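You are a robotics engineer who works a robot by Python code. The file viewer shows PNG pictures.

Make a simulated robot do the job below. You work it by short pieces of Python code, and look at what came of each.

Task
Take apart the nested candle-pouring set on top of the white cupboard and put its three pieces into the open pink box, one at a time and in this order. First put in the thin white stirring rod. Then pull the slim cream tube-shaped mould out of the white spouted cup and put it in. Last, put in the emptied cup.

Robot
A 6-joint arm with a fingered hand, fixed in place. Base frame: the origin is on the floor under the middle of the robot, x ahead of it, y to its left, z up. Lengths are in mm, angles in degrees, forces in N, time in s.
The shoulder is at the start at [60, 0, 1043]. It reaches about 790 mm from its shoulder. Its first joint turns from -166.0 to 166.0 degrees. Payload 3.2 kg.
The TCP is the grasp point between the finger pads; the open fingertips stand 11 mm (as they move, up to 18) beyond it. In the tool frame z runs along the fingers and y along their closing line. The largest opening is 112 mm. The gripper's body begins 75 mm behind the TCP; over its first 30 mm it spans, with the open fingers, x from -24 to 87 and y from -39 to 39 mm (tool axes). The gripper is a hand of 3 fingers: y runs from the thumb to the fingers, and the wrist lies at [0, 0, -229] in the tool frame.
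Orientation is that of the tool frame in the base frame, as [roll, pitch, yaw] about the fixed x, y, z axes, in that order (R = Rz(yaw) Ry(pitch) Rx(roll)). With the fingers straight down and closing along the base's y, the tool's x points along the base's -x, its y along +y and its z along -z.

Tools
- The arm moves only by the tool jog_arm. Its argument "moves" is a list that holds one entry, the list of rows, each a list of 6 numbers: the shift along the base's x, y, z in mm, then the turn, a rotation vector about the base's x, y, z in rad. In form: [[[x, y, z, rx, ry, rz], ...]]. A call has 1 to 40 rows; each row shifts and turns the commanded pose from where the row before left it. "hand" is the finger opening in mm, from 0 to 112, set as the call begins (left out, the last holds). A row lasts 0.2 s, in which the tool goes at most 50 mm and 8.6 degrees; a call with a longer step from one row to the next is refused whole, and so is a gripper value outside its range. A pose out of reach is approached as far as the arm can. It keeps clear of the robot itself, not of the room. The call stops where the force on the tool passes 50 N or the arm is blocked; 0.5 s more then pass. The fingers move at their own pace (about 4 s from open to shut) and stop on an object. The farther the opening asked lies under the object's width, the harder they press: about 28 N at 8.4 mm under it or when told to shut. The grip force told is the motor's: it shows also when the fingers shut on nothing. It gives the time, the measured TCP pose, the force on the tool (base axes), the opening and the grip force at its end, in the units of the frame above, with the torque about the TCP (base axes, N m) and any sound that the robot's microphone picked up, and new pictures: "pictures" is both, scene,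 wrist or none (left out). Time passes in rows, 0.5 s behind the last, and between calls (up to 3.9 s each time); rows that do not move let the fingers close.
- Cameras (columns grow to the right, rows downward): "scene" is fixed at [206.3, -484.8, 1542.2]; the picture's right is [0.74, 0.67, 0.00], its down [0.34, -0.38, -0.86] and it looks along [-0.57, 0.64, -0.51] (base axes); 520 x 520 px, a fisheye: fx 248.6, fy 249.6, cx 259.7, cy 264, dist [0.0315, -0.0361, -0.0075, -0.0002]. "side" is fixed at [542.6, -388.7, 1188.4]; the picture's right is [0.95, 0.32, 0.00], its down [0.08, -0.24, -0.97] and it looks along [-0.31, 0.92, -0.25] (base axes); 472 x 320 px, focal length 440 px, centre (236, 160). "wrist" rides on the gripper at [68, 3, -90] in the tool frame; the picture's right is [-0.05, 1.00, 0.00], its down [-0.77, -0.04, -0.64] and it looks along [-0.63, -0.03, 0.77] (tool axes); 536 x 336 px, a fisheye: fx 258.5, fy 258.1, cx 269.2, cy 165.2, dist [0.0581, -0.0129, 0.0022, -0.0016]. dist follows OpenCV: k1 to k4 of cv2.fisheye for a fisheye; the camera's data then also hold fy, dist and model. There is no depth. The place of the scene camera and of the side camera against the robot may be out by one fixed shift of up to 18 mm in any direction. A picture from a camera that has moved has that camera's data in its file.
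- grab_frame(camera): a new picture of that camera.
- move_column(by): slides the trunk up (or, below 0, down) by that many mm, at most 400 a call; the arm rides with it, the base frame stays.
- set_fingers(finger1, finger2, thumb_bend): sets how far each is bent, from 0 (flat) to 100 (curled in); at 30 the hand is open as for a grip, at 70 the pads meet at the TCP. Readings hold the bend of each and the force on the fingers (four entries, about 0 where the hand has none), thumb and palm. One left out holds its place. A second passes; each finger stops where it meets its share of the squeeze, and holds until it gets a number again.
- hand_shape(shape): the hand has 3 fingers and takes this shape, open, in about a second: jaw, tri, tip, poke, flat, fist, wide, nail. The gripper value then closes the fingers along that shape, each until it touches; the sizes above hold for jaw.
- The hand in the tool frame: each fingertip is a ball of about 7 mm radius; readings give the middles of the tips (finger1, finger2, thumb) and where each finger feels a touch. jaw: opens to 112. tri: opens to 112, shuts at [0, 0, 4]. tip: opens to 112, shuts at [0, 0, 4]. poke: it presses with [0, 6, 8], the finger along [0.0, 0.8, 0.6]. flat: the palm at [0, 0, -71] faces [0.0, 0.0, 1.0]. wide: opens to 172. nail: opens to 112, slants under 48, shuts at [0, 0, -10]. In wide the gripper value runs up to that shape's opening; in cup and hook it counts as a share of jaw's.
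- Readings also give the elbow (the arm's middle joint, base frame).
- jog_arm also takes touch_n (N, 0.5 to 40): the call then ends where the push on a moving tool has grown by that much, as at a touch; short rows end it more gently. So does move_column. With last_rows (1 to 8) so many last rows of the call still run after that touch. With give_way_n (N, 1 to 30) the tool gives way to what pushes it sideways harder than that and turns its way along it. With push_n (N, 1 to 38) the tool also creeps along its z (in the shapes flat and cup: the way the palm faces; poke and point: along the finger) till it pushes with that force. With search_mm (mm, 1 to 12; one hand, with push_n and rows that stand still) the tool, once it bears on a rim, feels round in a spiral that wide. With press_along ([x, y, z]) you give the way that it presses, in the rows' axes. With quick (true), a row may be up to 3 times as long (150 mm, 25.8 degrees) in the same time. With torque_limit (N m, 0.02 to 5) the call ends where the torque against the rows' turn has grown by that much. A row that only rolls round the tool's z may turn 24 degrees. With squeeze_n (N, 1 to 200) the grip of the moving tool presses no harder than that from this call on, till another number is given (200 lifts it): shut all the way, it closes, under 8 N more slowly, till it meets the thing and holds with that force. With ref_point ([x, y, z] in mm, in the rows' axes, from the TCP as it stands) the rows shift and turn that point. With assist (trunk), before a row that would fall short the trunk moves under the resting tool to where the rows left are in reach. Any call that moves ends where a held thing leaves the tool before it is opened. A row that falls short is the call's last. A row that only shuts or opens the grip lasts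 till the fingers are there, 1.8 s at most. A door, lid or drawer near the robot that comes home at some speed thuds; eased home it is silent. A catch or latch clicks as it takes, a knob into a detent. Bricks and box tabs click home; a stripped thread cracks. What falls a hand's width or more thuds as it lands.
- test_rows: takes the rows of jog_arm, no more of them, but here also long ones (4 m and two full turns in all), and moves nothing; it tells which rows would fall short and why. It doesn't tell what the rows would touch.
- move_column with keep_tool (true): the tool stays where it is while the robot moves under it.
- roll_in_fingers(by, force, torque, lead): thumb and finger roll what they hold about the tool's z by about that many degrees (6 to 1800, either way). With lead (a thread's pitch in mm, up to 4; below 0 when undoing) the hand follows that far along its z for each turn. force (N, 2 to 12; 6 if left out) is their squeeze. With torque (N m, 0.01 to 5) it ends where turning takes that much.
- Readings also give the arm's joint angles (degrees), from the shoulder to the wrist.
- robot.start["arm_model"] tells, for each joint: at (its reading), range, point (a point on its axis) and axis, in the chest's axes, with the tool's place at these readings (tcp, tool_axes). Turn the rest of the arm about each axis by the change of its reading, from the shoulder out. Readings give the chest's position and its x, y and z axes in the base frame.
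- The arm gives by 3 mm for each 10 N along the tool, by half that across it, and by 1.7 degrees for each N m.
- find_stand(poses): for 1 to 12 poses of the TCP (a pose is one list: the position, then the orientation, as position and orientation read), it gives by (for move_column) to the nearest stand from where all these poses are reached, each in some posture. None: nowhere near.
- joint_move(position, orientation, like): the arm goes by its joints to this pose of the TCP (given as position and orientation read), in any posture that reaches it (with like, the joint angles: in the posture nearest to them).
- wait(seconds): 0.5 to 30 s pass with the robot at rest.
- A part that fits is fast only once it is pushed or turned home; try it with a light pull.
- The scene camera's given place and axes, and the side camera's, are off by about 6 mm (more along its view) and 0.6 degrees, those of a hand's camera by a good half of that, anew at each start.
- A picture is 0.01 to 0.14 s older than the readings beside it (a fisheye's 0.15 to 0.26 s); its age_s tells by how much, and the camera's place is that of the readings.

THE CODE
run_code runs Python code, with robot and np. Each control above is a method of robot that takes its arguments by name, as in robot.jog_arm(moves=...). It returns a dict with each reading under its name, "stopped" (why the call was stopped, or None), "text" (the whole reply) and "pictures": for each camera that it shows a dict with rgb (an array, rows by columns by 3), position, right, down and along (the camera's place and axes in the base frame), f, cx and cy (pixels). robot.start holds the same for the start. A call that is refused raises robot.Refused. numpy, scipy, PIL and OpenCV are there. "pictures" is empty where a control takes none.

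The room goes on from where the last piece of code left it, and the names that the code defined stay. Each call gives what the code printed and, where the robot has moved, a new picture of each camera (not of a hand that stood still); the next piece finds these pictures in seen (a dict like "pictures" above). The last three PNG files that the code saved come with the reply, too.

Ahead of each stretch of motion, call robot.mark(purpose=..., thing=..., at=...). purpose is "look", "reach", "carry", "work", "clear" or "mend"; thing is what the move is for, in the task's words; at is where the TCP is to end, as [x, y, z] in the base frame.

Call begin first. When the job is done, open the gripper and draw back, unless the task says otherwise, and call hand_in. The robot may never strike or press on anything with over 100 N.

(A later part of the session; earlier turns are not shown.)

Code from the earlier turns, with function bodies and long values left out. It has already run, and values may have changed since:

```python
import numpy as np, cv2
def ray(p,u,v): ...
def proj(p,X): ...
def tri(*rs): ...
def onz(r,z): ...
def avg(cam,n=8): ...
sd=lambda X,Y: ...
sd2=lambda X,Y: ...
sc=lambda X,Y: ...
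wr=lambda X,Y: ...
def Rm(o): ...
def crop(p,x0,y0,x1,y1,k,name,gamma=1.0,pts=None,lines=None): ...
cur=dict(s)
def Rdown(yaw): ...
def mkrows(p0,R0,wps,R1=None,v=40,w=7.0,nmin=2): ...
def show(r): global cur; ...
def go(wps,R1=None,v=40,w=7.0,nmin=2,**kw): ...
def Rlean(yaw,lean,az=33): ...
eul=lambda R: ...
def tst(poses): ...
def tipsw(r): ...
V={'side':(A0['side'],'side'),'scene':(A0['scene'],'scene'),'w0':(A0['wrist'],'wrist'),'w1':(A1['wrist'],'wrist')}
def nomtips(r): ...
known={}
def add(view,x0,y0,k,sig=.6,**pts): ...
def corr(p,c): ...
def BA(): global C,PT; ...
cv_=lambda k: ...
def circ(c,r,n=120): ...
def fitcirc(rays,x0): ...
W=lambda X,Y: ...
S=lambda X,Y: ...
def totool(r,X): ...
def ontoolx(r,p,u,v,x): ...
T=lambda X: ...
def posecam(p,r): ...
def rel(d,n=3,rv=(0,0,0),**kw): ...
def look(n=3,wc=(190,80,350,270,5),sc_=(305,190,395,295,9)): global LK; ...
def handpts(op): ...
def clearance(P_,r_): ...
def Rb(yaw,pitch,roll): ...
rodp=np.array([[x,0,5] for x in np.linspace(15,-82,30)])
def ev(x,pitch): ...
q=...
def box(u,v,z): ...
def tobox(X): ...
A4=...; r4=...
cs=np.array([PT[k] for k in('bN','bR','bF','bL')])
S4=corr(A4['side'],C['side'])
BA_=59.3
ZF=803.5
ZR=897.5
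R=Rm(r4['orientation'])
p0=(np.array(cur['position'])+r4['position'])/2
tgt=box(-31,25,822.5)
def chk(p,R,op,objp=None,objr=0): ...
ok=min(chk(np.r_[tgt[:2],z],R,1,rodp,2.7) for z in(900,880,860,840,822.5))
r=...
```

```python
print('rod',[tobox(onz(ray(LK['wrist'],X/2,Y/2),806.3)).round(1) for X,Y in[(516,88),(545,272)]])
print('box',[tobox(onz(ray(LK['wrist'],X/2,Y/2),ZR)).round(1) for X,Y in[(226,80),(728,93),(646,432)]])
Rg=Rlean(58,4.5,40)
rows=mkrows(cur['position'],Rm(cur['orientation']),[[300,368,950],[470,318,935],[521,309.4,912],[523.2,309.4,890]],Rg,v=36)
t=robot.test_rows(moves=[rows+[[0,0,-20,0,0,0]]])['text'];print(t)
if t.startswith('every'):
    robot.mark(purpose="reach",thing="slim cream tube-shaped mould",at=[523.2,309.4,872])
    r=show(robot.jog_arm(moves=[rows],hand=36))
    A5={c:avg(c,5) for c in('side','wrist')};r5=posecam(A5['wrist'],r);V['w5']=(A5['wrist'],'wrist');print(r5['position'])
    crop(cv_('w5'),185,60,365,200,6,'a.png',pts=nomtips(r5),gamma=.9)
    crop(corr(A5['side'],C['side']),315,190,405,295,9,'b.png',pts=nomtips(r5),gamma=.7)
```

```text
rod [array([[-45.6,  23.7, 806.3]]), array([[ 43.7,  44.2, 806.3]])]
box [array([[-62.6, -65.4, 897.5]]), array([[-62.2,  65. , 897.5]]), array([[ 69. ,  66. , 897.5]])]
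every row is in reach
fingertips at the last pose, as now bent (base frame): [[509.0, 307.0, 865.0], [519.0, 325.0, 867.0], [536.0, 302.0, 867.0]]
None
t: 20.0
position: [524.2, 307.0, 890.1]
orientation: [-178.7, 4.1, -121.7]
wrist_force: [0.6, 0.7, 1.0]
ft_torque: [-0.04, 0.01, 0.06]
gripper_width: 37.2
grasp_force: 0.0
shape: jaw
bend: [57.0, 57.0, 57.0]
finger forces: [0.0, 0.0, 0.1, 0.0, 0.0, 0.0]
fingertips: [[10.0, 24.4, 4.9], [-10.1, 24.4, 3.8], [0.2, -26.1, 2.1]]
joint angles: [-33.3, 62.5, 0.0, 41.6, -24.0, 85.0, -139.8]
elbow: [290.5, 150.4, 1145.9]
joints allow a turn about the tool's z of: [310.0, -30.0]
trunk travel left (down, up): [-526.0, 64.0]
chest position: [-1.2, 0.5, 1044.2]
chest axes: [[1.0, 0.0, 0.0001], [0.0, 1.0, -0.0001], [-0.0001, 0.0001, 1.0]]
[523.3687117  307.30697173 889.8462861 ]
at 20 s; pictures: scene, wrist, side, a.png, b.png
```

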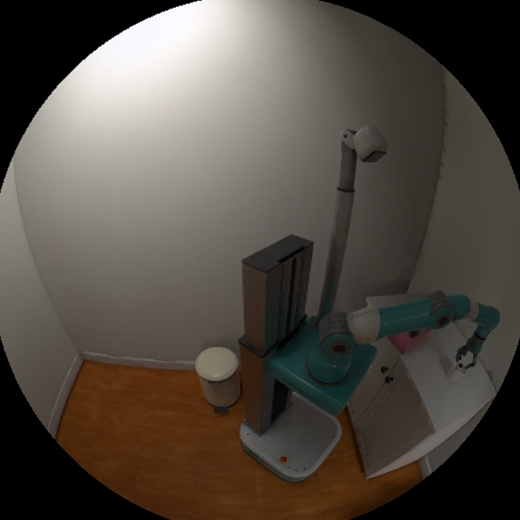

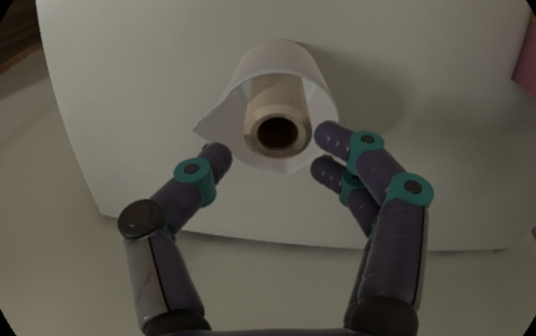

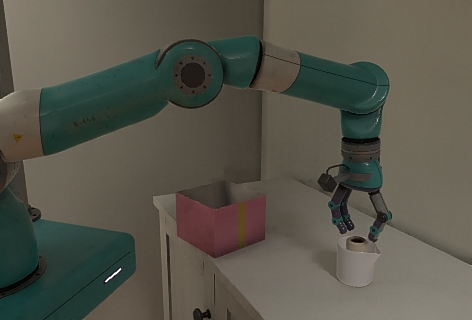

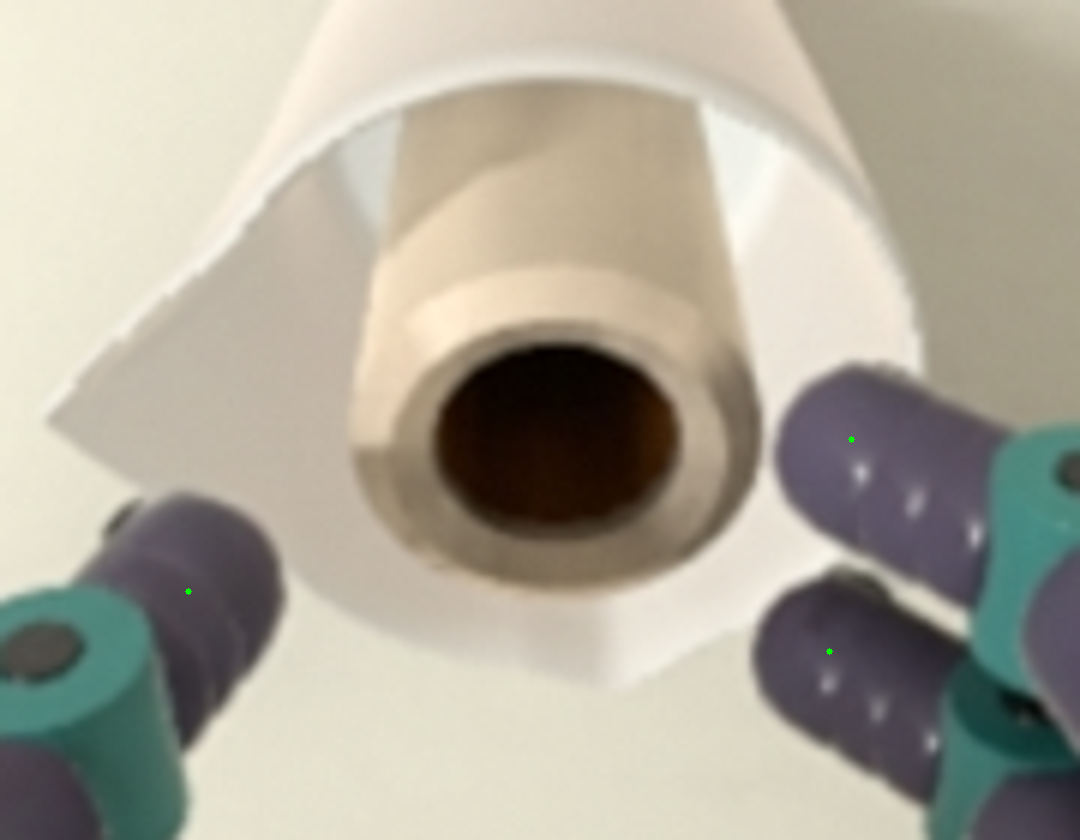

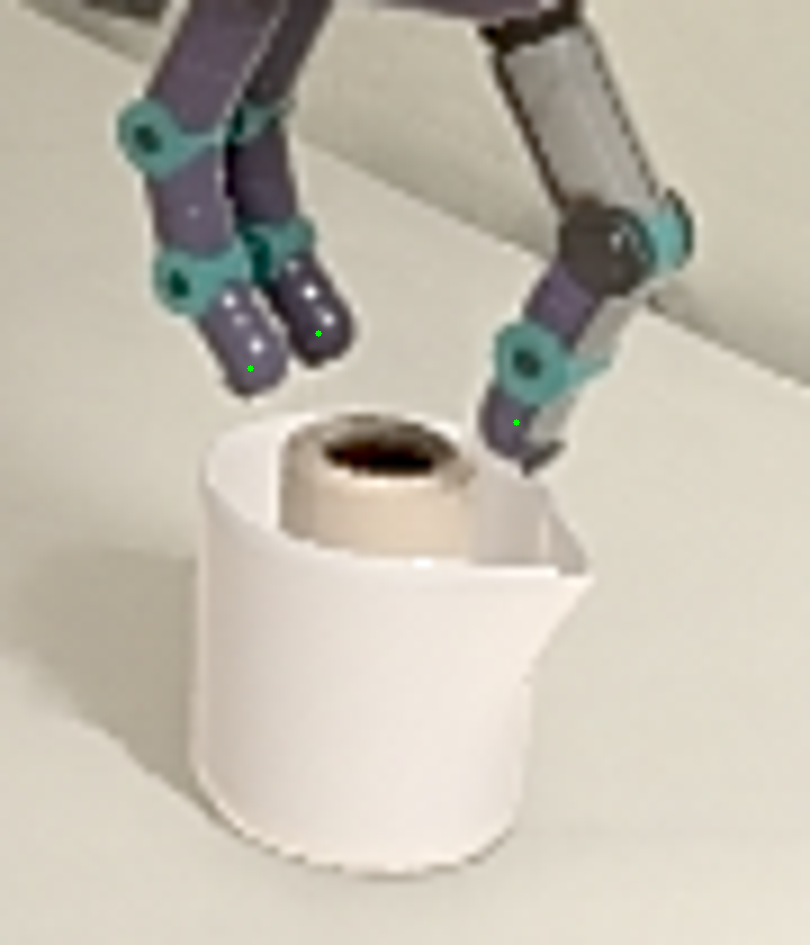

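```python
for j,t in enumerate(nomtips(r5)): known[f't5{j}']=t
add('w5',185,60,6,sp=(44,420))
add('w5',185,60,6,sig=1.5,t50=(860,450),t51=(828,655),t52=(194,586))
add('side',315,190,9,t50=(250,360),t51=(320,329),t52=(520,421))
BA()
W5=lambda X,Y:ray(cv_('w5'),185+X/6,60+Y/6)
W2=lambda X,Y:ray(cv_('w2'),235+X/10,150+Y/10)
top=fitcirc([W5(*p) for p in[(389,455),(430,365),(555,319),(680,358),(726,450),(680,548),(555,590),(440,552)]]+[W2(*p) for p in[(180,265),(250,145),(270,398),(560,412),(570,135)]]+[S(*p) for p in[(330,243),(420,215),(510,252),(425,283)]],[522,310,870,14])
sh=fitcirc([W5(*p) for p in[(412,310),(470,275),(555,263),(640,277),(700,315),(762,430),(350,440)]]+[W2(*p) for p in[(200,100),(300,42),(480,25),(580,58),(128,245)]],[522,310,866,17])
print('rim outer',[np.round([np.hypot(*(q:=onz(W5(*p),864.7))[:2]-top[:2]),np.degrees(np.arctan2(*(q[:2]-top[:2])[::-1]))],1) for p in[(44,420),(200,262),(300,148),(420,72),(560,52),(700,75),(830,160),(900,265),(925,360),(830,562),(745,625),(620,692),(450,658),(320,602),(130,480)]])
print('rim inner',[np.round([np.hypot(*(q:=onz(W5(*p),864.7))[:2]-top[:2]),np.degrees(np.arctan2(*(q[:2]-top[:2])[::-1]))],1) for p in[(310,162),(420,97),(560,77),(700,100),(820,172),(890,270)]])
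L=[circ(x[:3],x[3]) for x in(top,sh)]+[circ([*top[:2],864.7],32)]
crop(cv_('w5'),185,60,365,200,6,'a.png',lines=L)
crop(corr(A5['side'],C['side']),325,220,390,270,16,'b.png',lines=L)
```

```text
side [ 5.15  3.09 -9.76 -0.29 -0.14 -0.18]
scene [-3.25 -3.4  -7.35 -0.03 -0.11 -0.19]
wrist [-1.35 -0.42 -3.53  0.54 -0.16 -0.17]
bF [224.3 476.2 897.2] [1.  3.4 2.3]
bL [158.  364.6 896.4] [1.2 1.3 1.8]
bLb [159.3 363.7 800.3] [1.5 2.2 2.2]
bN [269.7 298.3 897.7] [0.6 0.7 1.2]
bNb [270.9 297.4 801.5] [1.  1.6 1.6]
bR [335.6 409.2 898. ] [0.6 1.1 1.1]
bRb [336.8 409.  800.2] [1.2 2.3 2.2]
rL [488.4 276.2 872.9] [0.5 0.5 1.1]
rR [557.  344.2 872.8] [0.9 1.1 1.1]
sp [560.8 284.2 865. ] [0.7 0.6 1. ]
rms 0.7172661032806218
('w1', 'rR') [ 0.4 -2.1]
('w1', 'sp') [-0.2 -2.2]
('side', 't12') [ 0.5 -2.2]
('w2', 'rR') [-0.2  1.9]
[521.7 309.5 872.3  14.2] [ 0.2  0.3  0.1  0.  -0.4 -0.3 -0.1  0.1 -0.3 -0.4 -0.5  0.5 -0.3  0.7
 -0.2  0.3 -0.3]
[521.2 308.3 871.2  17.1] [ 0.5  0.6  0.3  0.2 -0.2 -0.   0.4 -0.8 -0.6 -0.1  0.1 -0.5]
rim outer [array([ 46.6, -33.3]), array([ 33.7, -61.1]), array([ 32.9, -85. ]), array([  33.7, -104.8]), array([  33.5, -123.1]), array([  33.4, -141.7]), array([  32.6, -164. ]), array([ 31.9, 175.3]), array([ 32.1, 157.3]), array([ 31., 113.]), array([31.2, 92.4]), array([35.3, 66.9]), array([31.9, 36.6]), array([32.3, 10.3]), array([ 40.4, -23.2])]
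rim inner [array([ 31.6, -84.4]), array([  31.8, -103.5]), array([  31.4, -123.2]), array([  31.5, -143.1]), array([  31.3, -164.2]), array([ 31. , 175.2])]
at 20 s; pictures: a.png, b.png
```

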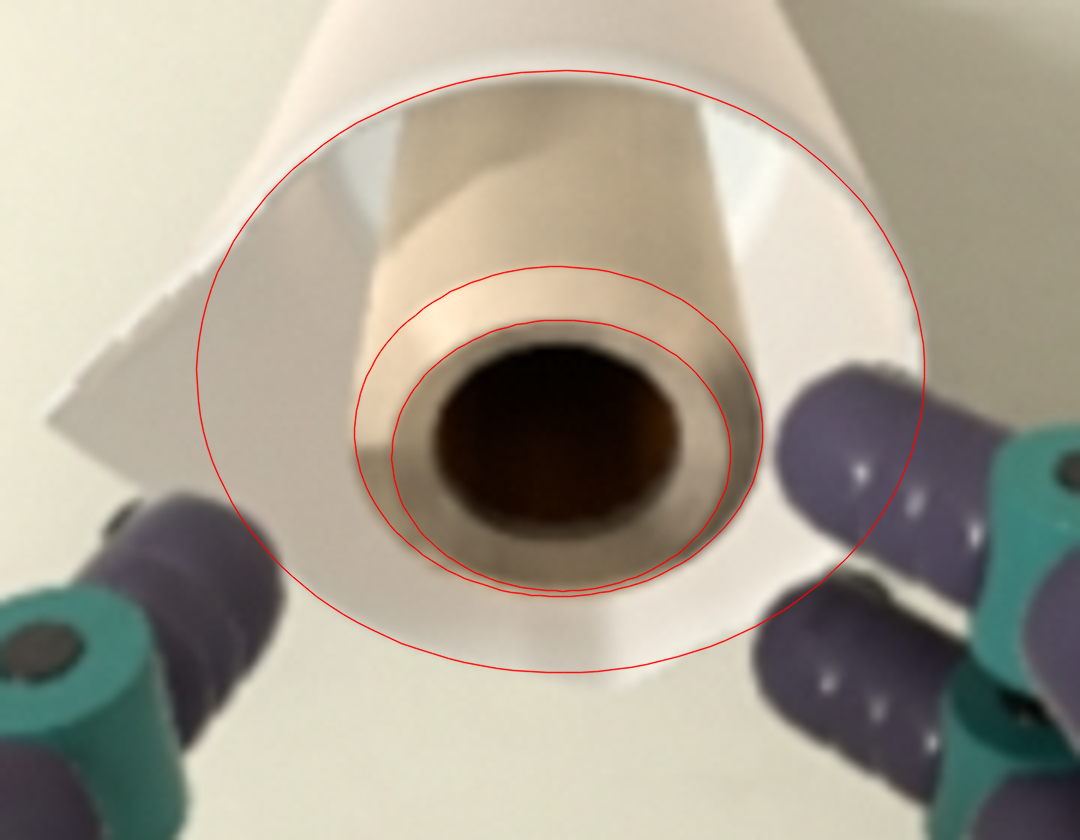

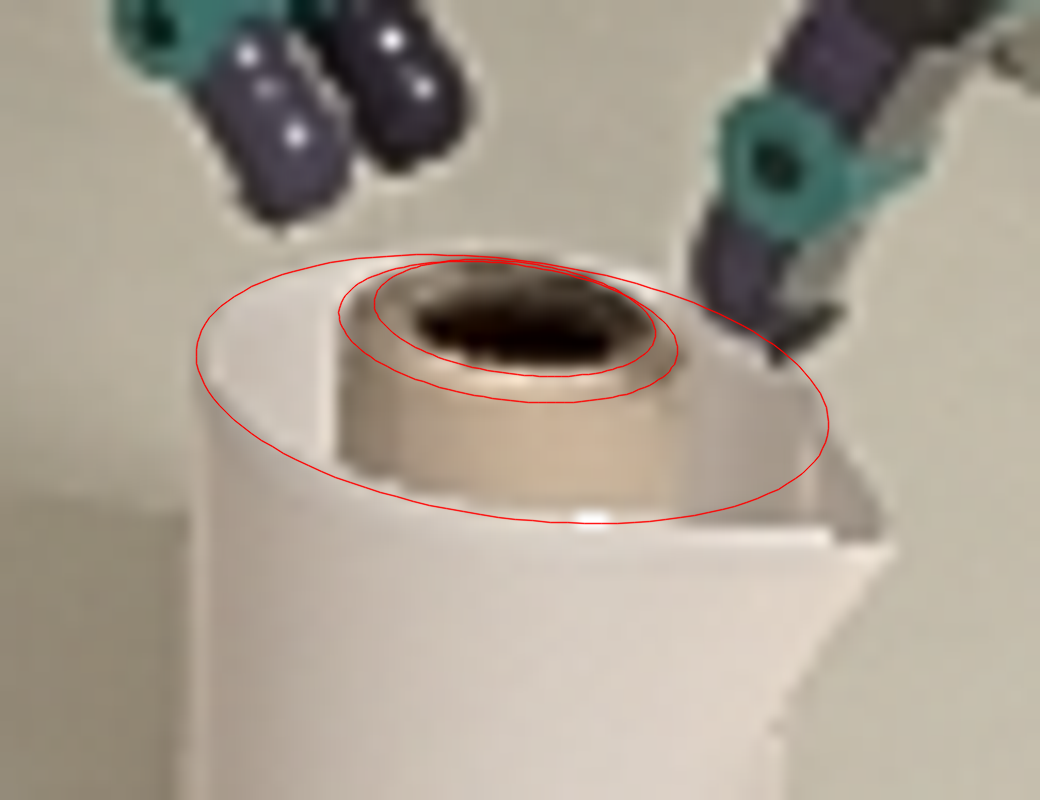

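```python
robot.mark(purpose="reach",thing="slim cream tube-shaped mould",at=[522.6,308.8,872.5])
rows=[[-.4,.8,-4,0,0,0],[-.4,.7,-4,0,0,0],[0,0,-3.5,0,0,0],[0,0,-2.5,0,0,0],[0,0,-2,0,0,0],[0,0,-1.3,0,0,0]]
r=show(robot.jog_arm(moves=[rows],hand=33,touch_n=2.5))
look(3,(185,80,365,220,6),(320,205,400,295,10));print(posecam(avg('wrist',1),cur)['position'])
```

```text
stopped in row 6: the force on the tool changed by as much as was asked; the commanded pose now lies on the row's line, as far along as the tool got
t: 21.9
position: [523.3, 311.0, 874.4]
orientation: [-178.8, 4.2, -121.7]
wrist_force: [0.0, -0.6, 0.2]
ft_torque: [0.02, 0.03, -0.02]
gripper_width: 32.5
grasp_force: 0.0
shape: jaw
bend: [58.0, 59.0, 59.0]
finger forces: [0.6, 0.1, 0.0, 0.1, 0.2, 0.0]
fingertips: [[9.3, 23.2, 4.9], [-9.7, 23.3, 3.8], [0.5, -24.4, 2.3]]
touch: [[12.6, 24.8, 8.4], -, -]
joint angles: [-33.6, 63.9, 0.0, 42.2, -23.1, 82.5, -138.6]
elbow: [295.7, 154.1, 1143.4]
joints allow a turn about the tool's z of: [310.0, -30.0]
trunk travel left (down, up): [-526.0, 64.0]
chest position: [-1.1, 0.5, 1044.2]
chest axes: [[1.0, 0.0, 0.0], [0.0, 1.0, -0.0001], [0.0, 0.0001, 1.0]]
stopped in row 6: the force on the tool changed by as much as was asked; the commanded pose now lies on the row's line, as far along as the tool got
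[524.15788376 312.0157207  875.12461712]
at 22 s; pictures: scene, wrist, side, a.png, b.png
```

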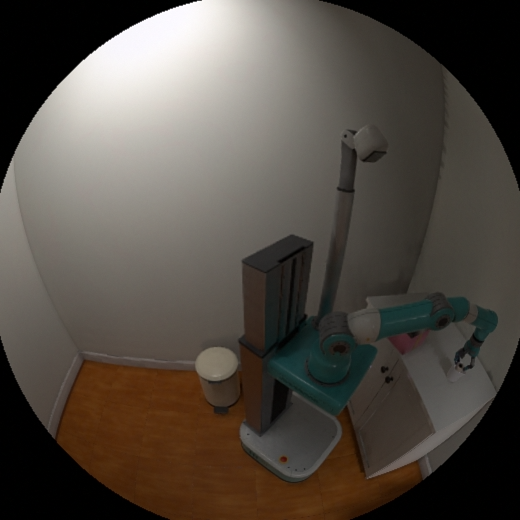

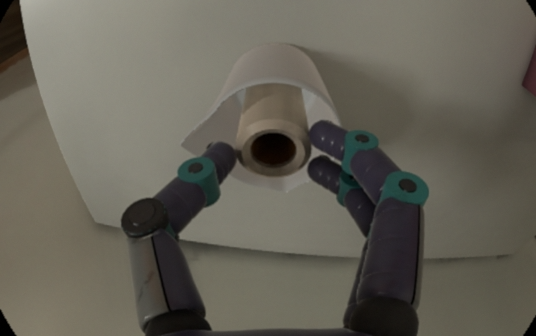

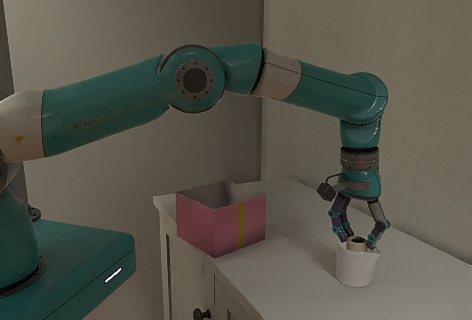

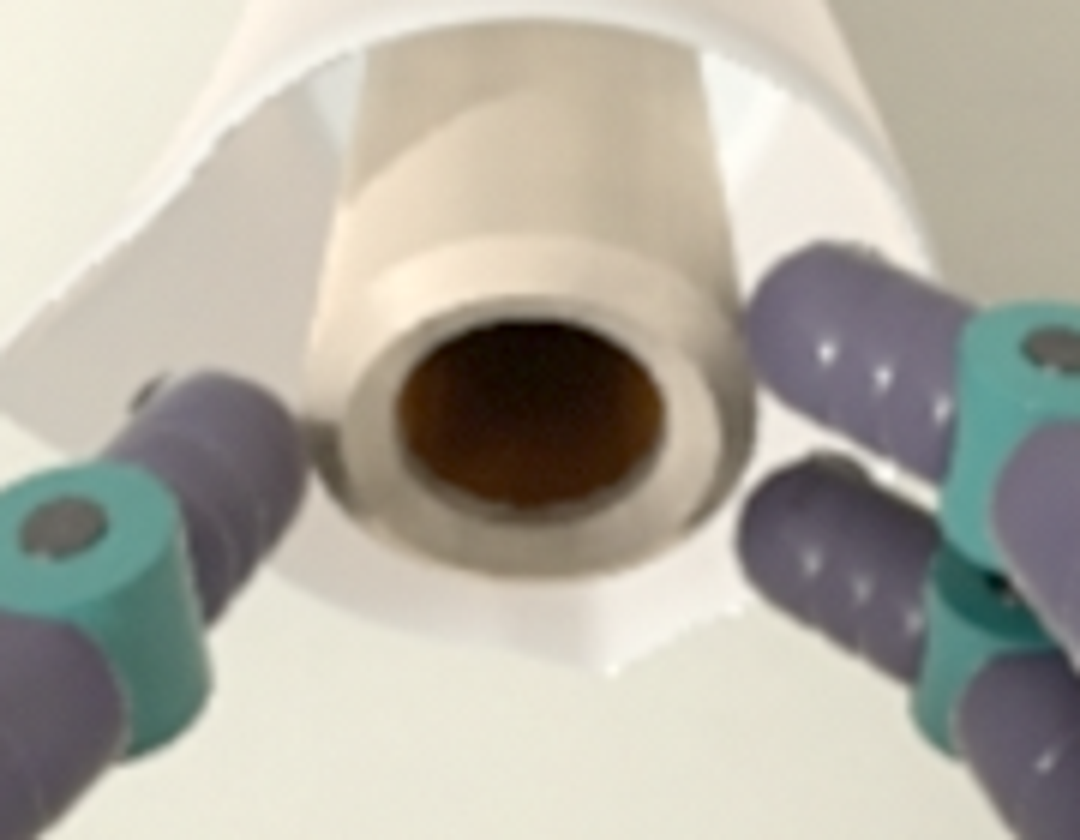

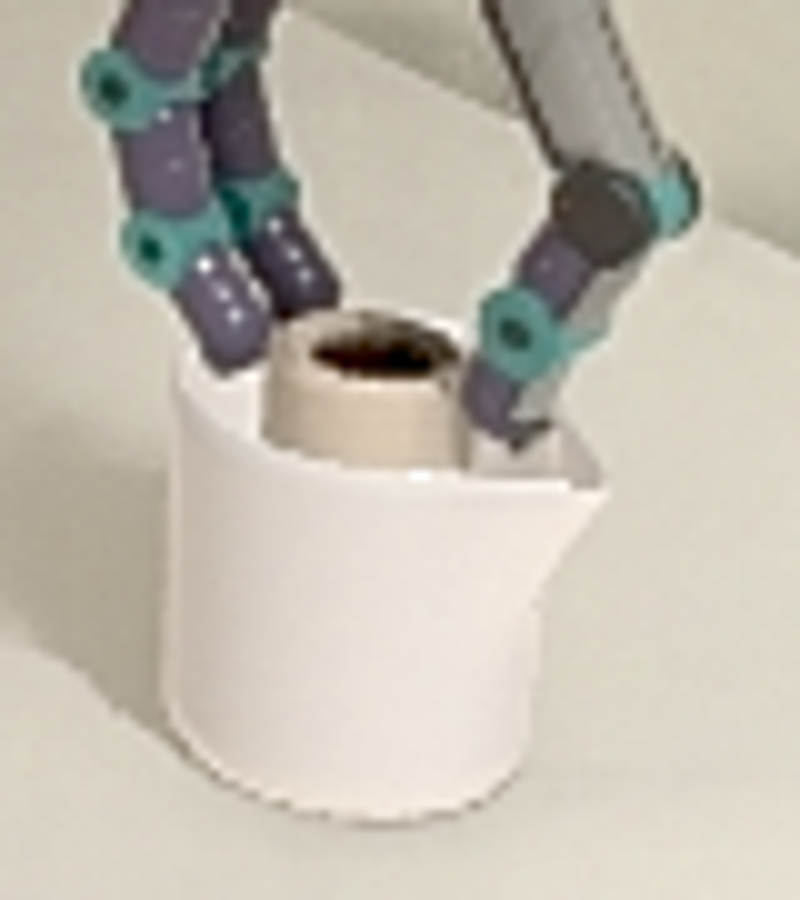

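```python
raw=avg('wrist',1);r6=posecam(raw,cur)
W6=lambda X,Y:ray(LK['wrist'],185+X/6,80+Y/6)
S6=lambda X,Y:ray(LK['side'],320+X/10,205+Y/10)
top6=fitcirc([W6(*p) for p in[(340,440),(390,338),(530,295),(670,338),(721,435),(670,533),(530,575),(395,538)]]+[S6(*p) for p in[(285,338),(370,310),(465,350),(380,384)]],[522,310,870,14])
print(totool(r6,top6[:3]))
for z in(867,868.5,870):
    q=np.array([onz(W6(*p),z) for p in[(370,290),(430,250),(530,235),(630,252),(690,290),(756,420),(303,420)]])
    A_=np.c_[2*q[:,:2],np.ones(len(q))];c=np.linalg.lstsq(A_,(q[:,:2]**2).sum(1),rcond=None)[0];print(z,c[:2].round(1),np.sqrt(c[2]+c[0]**2+c[1]**2).round(1))
print(tipsw(r6).round(1),np.hypot(*(tipsw(r6)[:,:2]-top6[:2]).T))
crop(LK['wrist'],185,80,365,220,6,'a.png',pts=tipsw(r6),lines=[circ(top6[:3],top6[3])])
crop(LK['side'],325,220,390,270,16,'b.png',pts=tipsw(r6),lines=[circ(top6[:3],top6[3])])
```

```text
[523.2 311.4 872.4  14.4] [ 0.3 -0.2 -0.8 -0.5 -0.3  0.1  0.   0.7  1.2 -0.2 -0.7  0.5]
[1.26614747 0.55473758 2.67427162]
867 [525.2 313.6] 18.0
868.5 [524.5 312.6] 17.8
870 [523.8 311.6] 17.5
[[499.9 316.6 869. ]
 [509.7 332.7 871.5]
 [544.8 298.8 873.4]] [23.89656069 25.2608526  24.94788226]
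at 22 s; pictures: a.png, b.png
```

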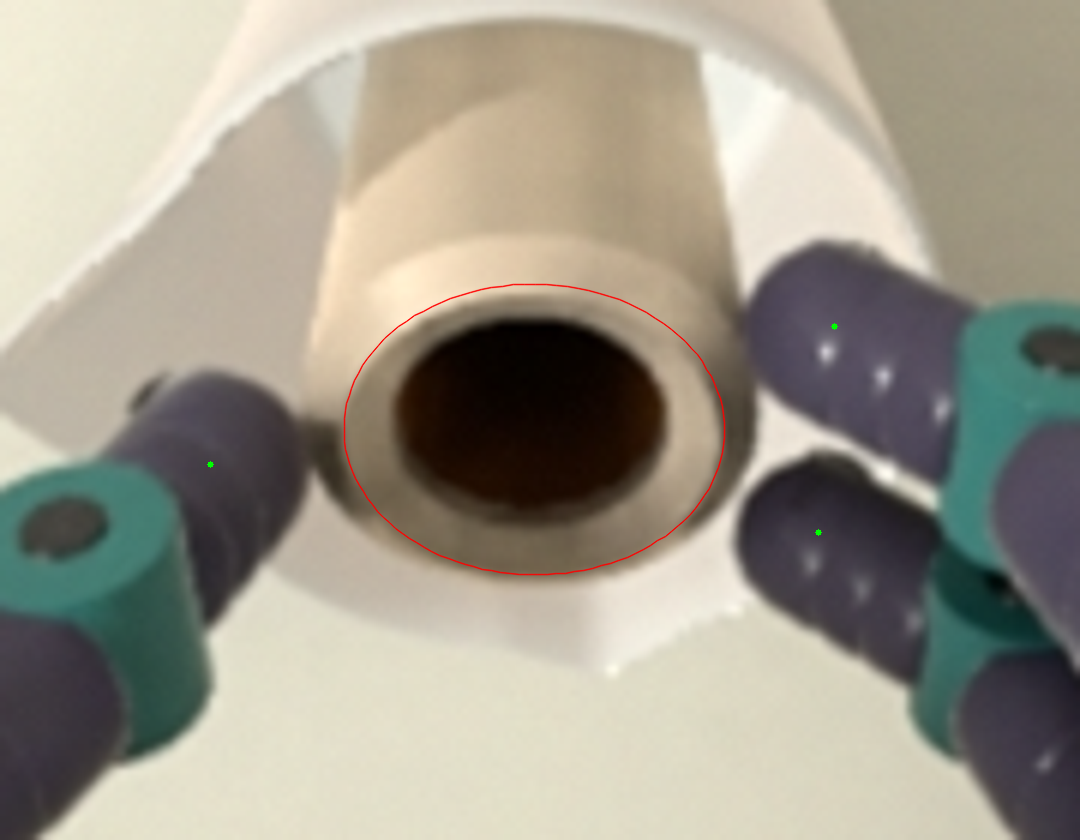

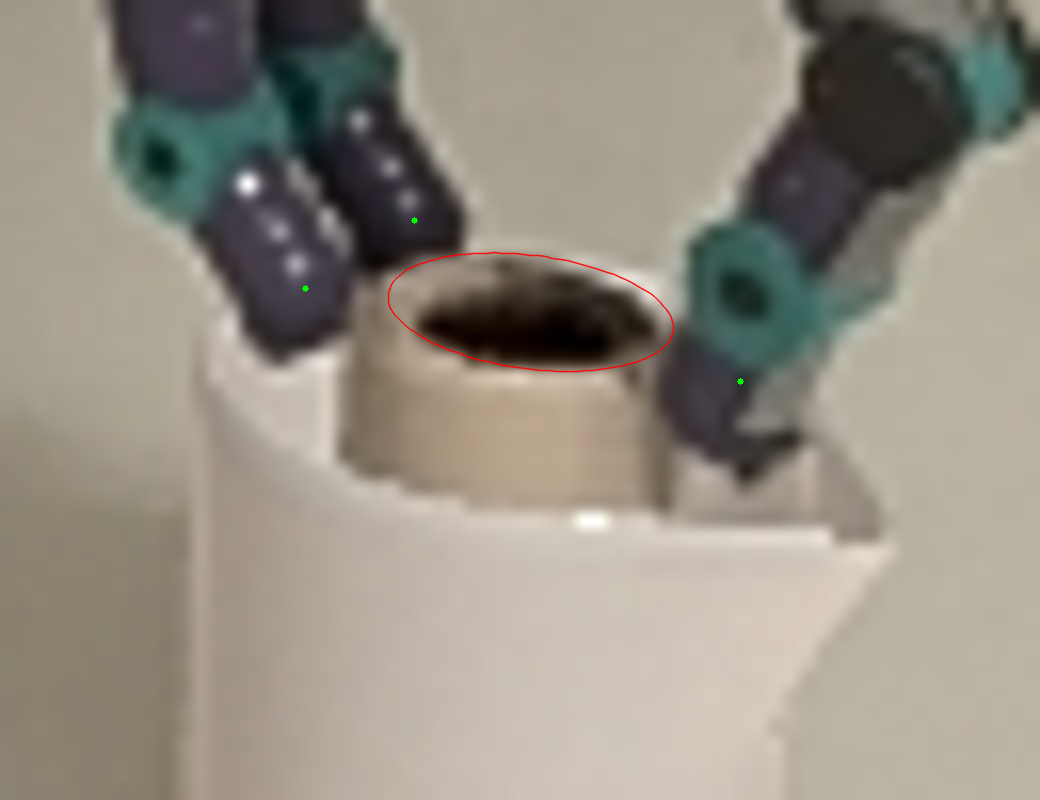

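```python
ax=np.array([0.53,0.848,0]);d=np.array([0.848,-0.53,0])*0.3-ax*0.7+[0,0,-1.9]
row=list(map(float,np.r_[d/2,ax*0.061/2]))
t=robot.test_rows(moves=[[row,row]])['text'];print(t)
if t.startswith('every'):
    r=show(robot.jog_arm(moves=[[row,row]],touch_n=4))
    if max(r['finger forces'])<4:
        r=rel([0,0,0],3,hand=0,squeeze_n=6)
    look(3,(185,80,365,220,6),(320,205,400,295,10))
```

```text
every row is in reach
fingertips at the last pose, as now bent (base frame): [[498.0, 314.0, 869.0], [509.0, 331.0, 871.0], [543.0, 298.0, 869.0]]
None
t: 22.8
position: [521.4, 310.8, 874.8]
orientation: [177.8, 4.2, -121.9]
wrist_force: [0.8, 0.8, 1.2]
ft_torque: [0.0, -0.06, 0.02]
gripper_width: 32.8
grasp_force: 0.0
shape: jaw
bend: [58.0, 58.0, 58.0]
finger forces: [0.6, 0.0, 0.0, 0.1, 1.1, 0.0]
fingertips: [[9.3, 23.2, 4.9], [-9.7, 23.3, 3.8], [0.5, -24.4, 2.3]]
touch: [[14.5, 25.3, 9.5], -, [1.9, -27.4, 8.2]]
joint angles: [-32.2, 65.6, 0.0, 38.8, -21.1, 86.4, -142.1]
elbow: [299.3, 147.4, 1134.5]
joints allow a turn about the tool's z of: [310.0, -30.0]
trunk travel left (down, up): [-526.0, 64.0]
chest position: [-1.2, 0.5, 1044.2]
chest axes: [[1.0, 0.0, 0.0001], [0.0, 1.0, -0.0001], [-0.0001, 0.0001, 1.0]]
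None
t: 23.9
position: [521.4, 310.7, 874.4]
orientation: [177.8, 4.2, -121.9]
wrist_force: [0.2, -0.4, 0.6]
mean force: [0.25, -0.04, 0.88]
ft_torque: [0.03, 0.03, 0.01]
gripper_width: 27.6
grasp_force: 6.4
shape: jaw
bend: [60.0, 61.0, 60.0]
finger forces: [3.0, 2.5, 0.1, 0.1, 5.7, 0.0]
fingertips: [[10.1, 21.5, 3.9], [-9.9, 20.4, 4.8], [0.7, -21.1, 3.0]]
touch: [[7.7, 17.2, 4.5], [-7.2, 15.7, 4.7], [-0.4, -16.5, 4.0]]
joint angles: [-32.2, 65.7, 0.0, 38.8, -21.1, 86.3, -142.1]
elbow: [299.3, 147.4, 1134.5]
joints allow a turn about the tool's z of: [310.0, -30.0]
trunk travel left (down, up): [-526.0, 64.0]
chest position: [-1.1, 0.5, 1044.2]
chest axes: [[1.0, 0.0, 0.0], [0.0, 1.0, -0.0001], [0.0, 0.0001, 1.0]]
at 24 s; pictures: scene, wrist, side, a.png, b.png
```

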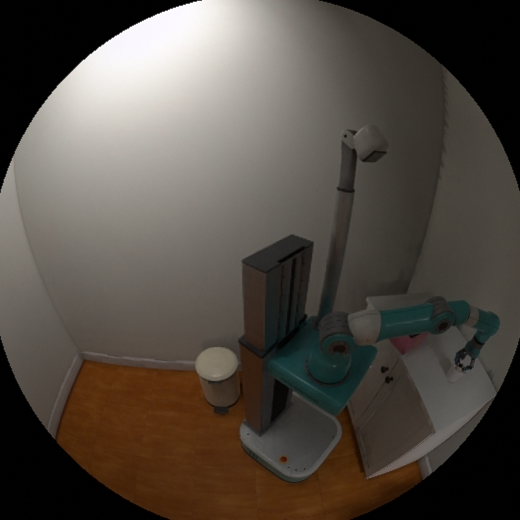

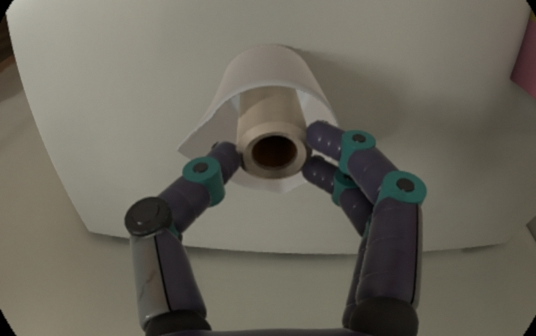

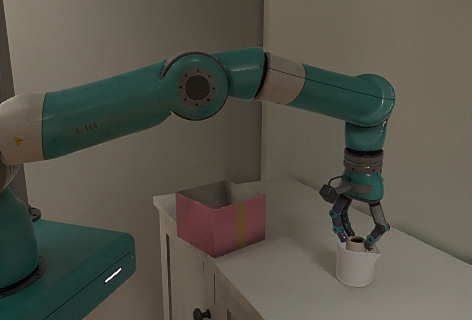

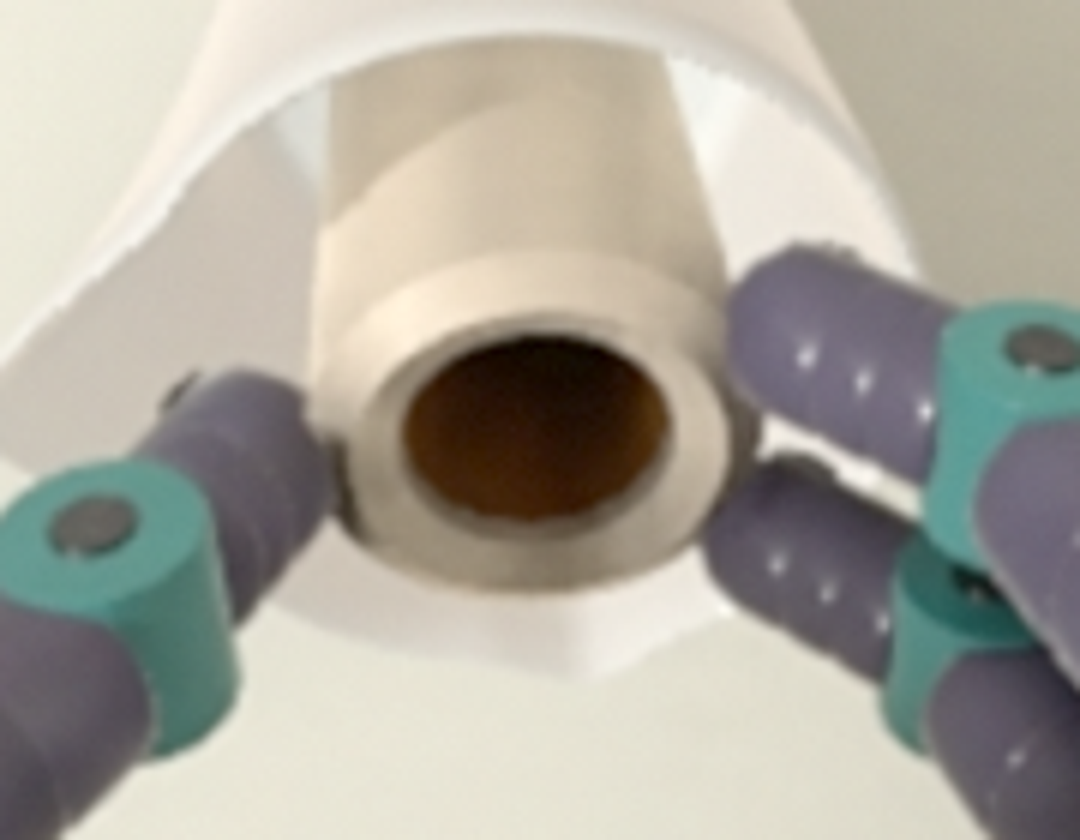

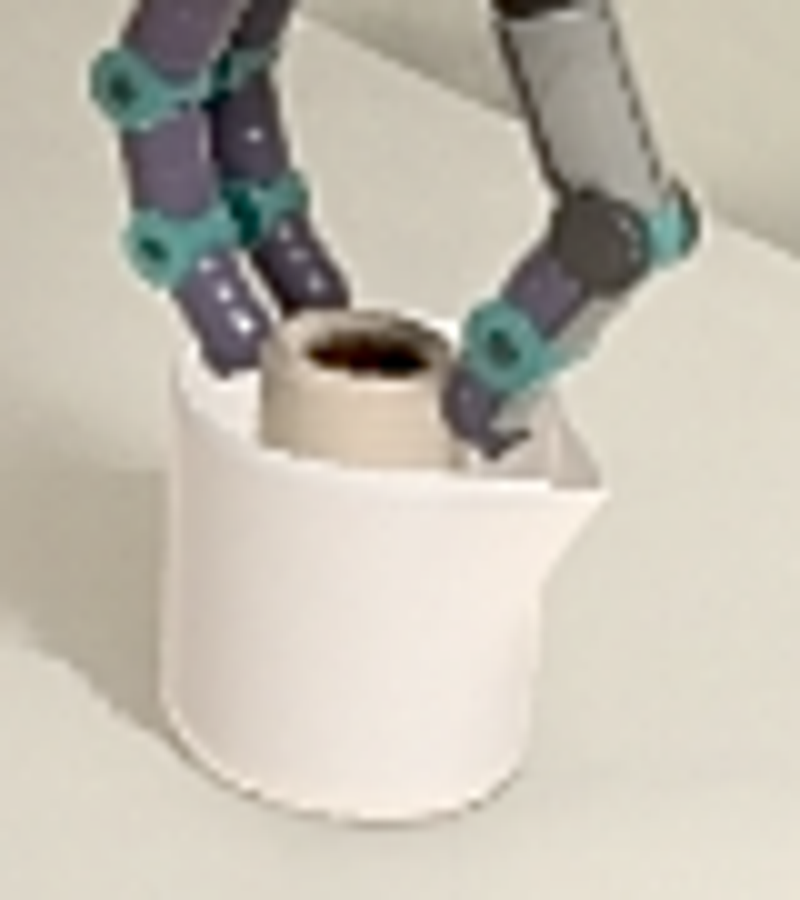

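```python
Rgm=Rm(cur['orientation']);pgm=np.array(cur['position'])
a=np.radians(34);out=np.array([np.cos(a),np.sin(a),0]);axl=np.array([np.sin(a),-np.cos(a),0])
dz=np.array([3,6,8,10,12,12,12,10,7.])
rows=[list(map(float,np.r_[-out*4*h/80+[0,0,h],axl*np.radians(4)*h/80])) for h in dz]
t=robot.test_rows(moves=[rows])['text'];print(t)
if t.startswith('every'):
    robot.mark(purpose="work",thing="slim cream tube-shaped mould",at=list(pgm-out*4+[0,0,80]))
    r=show(robot.jog_arm(moves=[rows]))
    look(3,(185,40,365,220,5),(310,150,410,295,7))
```

```text
every row is in reach
fingertips at the last pose, as now bent (base frame): [[497.0, 311.0, 948.0], [508.0, 327.0, 951.0], [538.0, 297.0, 950.0]]
stopped in row 5: the held thing left the tool; the commanded pose is now the measured one
t: 25.2
position: [522.8, 309.9, 904.6]
orientation: [178.2, 5.4, -121.9]
wrist_force: [0.0, 0.5, 0.7]
ft_torque: [0.02, 0.02, -0.02]
gripper_width: 12.7
grasp_force: 0.0
shape: jaw
bend: [66.0, 65.0, 66.0]
finger forces: [0.0, 0.1, 0.1, 0.0, 0.0, 0.0]
fingertips: [[10.2, 13.6, 4.0], [-10.6, 12.7, 4.0], [-0.3, -12.7, 2.9]]
joint angles: [-32.1, 61.9, 0.0, 39.9, -21.7, 88.2, -143.0]
elbow: [296.2, 148.3, 1152.7]
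joints allow a turn about the tool's z of: [310.0, -30.0]
trunk travel left (down, up): [-526.0, 64.0]
chest position: [-1.1, 0.6, 1044.2]
chest axes: [[1.0, 0.0, -0.0001], [0.0, 1.0, -0.0002], [0.0001, 0.0002, 1.0]]
stopped in row 5: the held thing left the tool; the commanded pose is now the measured one
at 26 s; pictures: scene, wrist, side, a.png, b.png
```

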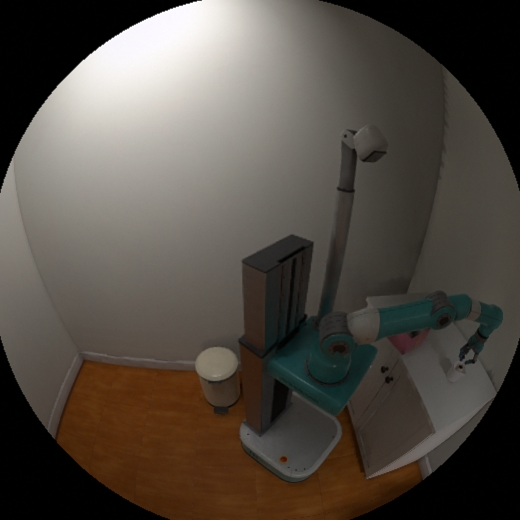

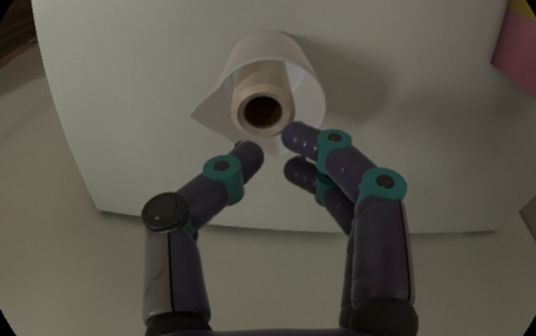

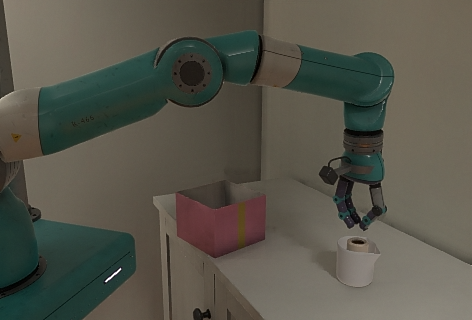

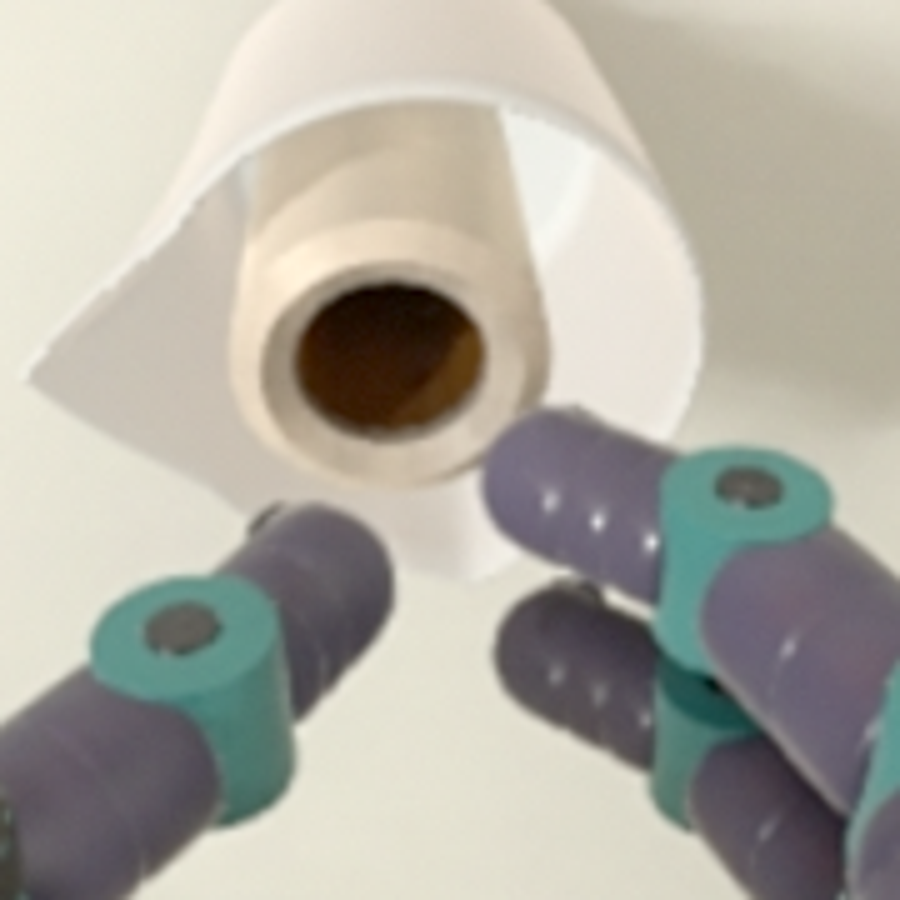

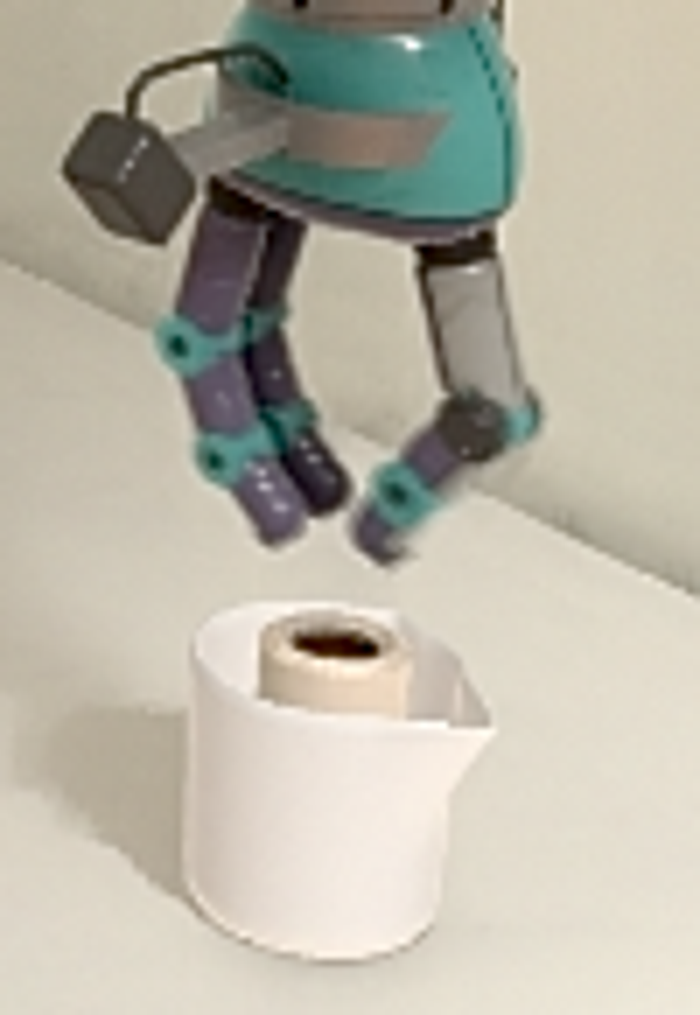

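```python
A7={c:avg(c,5) for c in('side','wrist')};r7=posecam(A7['wrist'],cur);print(r7['position'],r7['orientation'])
w7=corr(A7['wrist'],C['wrist']);s7=corr(A7['side'],C['side'])
crop(w7,185,25,335,165,7,'a.png',gamma=1.1)
crop(s7,315,215,405,300,10,'b.png')
```

```text
[521.89592779 309.52344473 904.61853735] [178.27276038481762, 5.5173392146037035, -121.86984998156451]
at 26 s; pictures: a.png, b.png
```

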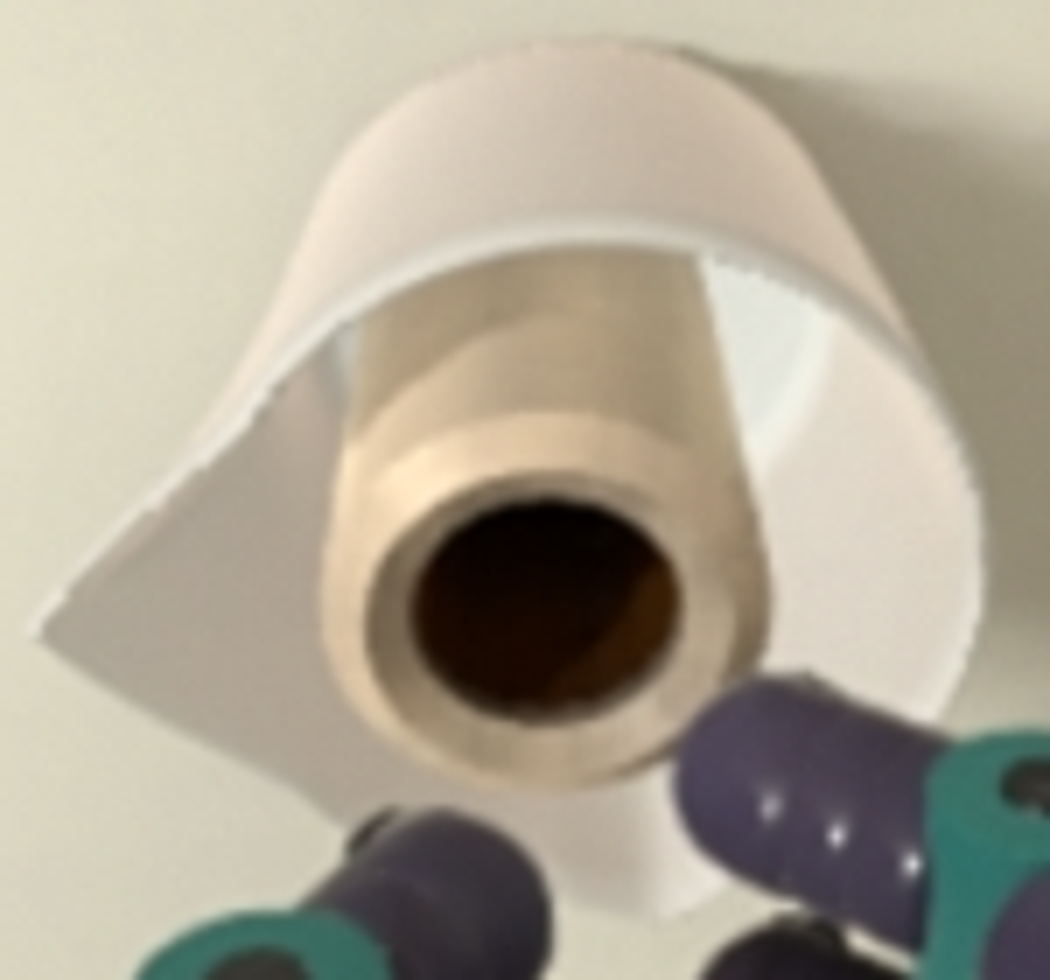

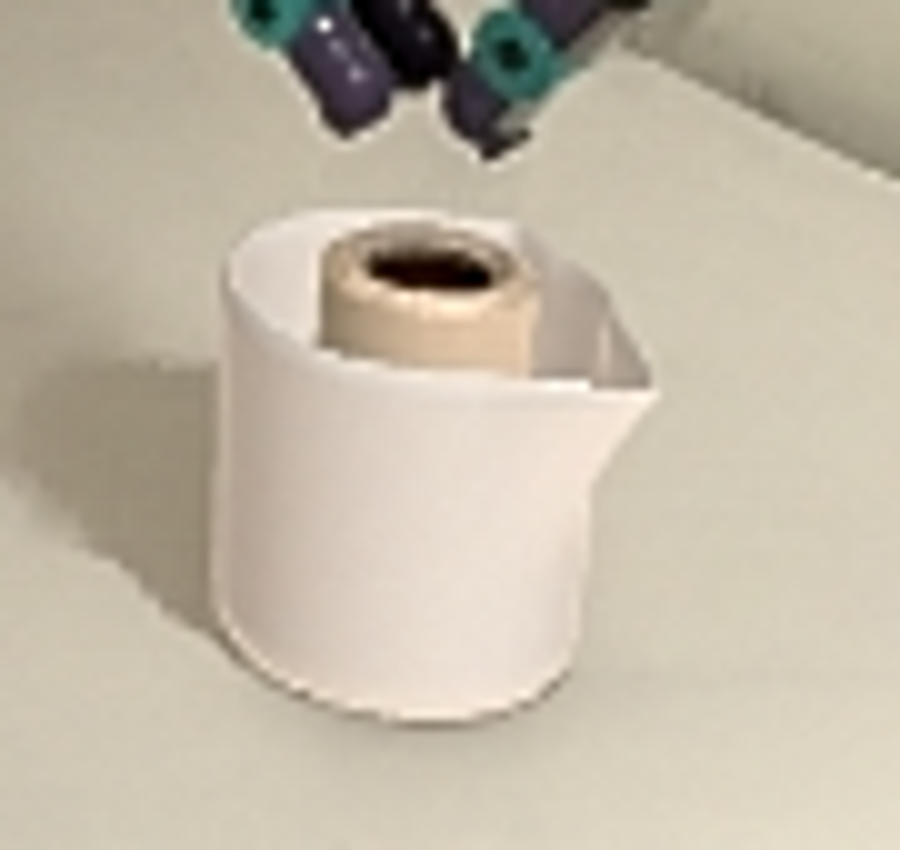

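```python
W7=lambda X,Y:ray(w7,185+X/7,25+Y/7)
S7=lambda X,Y:ray(s7,315+X/10,215+Y/10)
def cfit(rays,z):
    q=np.array([onz(r_,z) for r_ in rays]);A_=np.c_[2*q[:,:2],np.ones(len(q))];c=np.linalg.lstsq(A_,(q[:,:2]**2).sum(1),rcond=None)[0]
    return np.r_[c[:2],z,np.sqrt(c[2]+c[0]**2+c[1]**2)].round(1)
rid=[W7(*p) for p in[(364,630),(415,520),(545,470),(680,518),(735,625),(685,735),(550,782),(420,738)]]
shd=[W7(*p) for p in[(380,470),(450,425),(545,410),(630,423),(695,460),(772,590),(321,600)]]
hol=[W7(*p) for p in[(410,610),(450,530),(545,497),(645,528),(684,605),(645,690),(548,725),(450,692)]]
rm=[W7(*p) for p in[(300,345),(420,255),(600,215),(760,243),(900,335),(975,480),(980,600),(940,715),(560,895),(340,825)]]
t7=fitcirc(rid+[S7(*p) for p in[(341,253),(430,224),(522,263),(432,293)]],[524,306,871,14])
for z in(866,868,870,872):print(cfit(rid,z),cfit(shd,z),cfit(hol,z))
for z in(862,864,866):print(cfit(rm,z))
print(cfit([W7(*p) for p in[(370,130),(460,65),(580,38),(690,55),(780,130)]],801.5))
r_=fitcirc(rm+[S7(*p) for p in[(222,280),(260,225),(340,207),(560,245),(270,340),(340,366),(420,380)]],[522,310,865,32])
```

```text
[523.6 305.6 872.5  14.3] [-0.1  0.   0.1 -0.2 -0.1  0.1 -0.  -0.1  0.4 -0.2  0.3 -0.3]
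[526.  309.2 866.   15.1] [525.1 307.1 866.   18.1] [525.1 307.4 866.   11. ]
[525.3 308.1 868.   14.9] [524.3 306.  868.   17.8] [524.4 306.3 868.   10.8]
[524.6 307.  870.   14.6] [523.6 305.  870.   17.5] [523.7 305.3 870.   10.6]
[523.9 305.9 872.   14.4] [522.9 303.9 872.   17.2] [522.9 304.2 872.   10.4]
[522.4 310.4 862.   32.9]
[521.7 309.3 864.   32.3]
[521.1 308.2 866.   31.8]
[520.8 308.3 801.5  28. ]
[521.7 309.1 864.5  32.5] [-0.8 -0.1  0.2  0.3  0.2 -0.5 -0.5 -0.2 -0.2 -0.2 -0.3  0.5  0.7  1.1
  0.9  0.6  0.3]
at 26 s; pictures: none, as the robot has not moved
```

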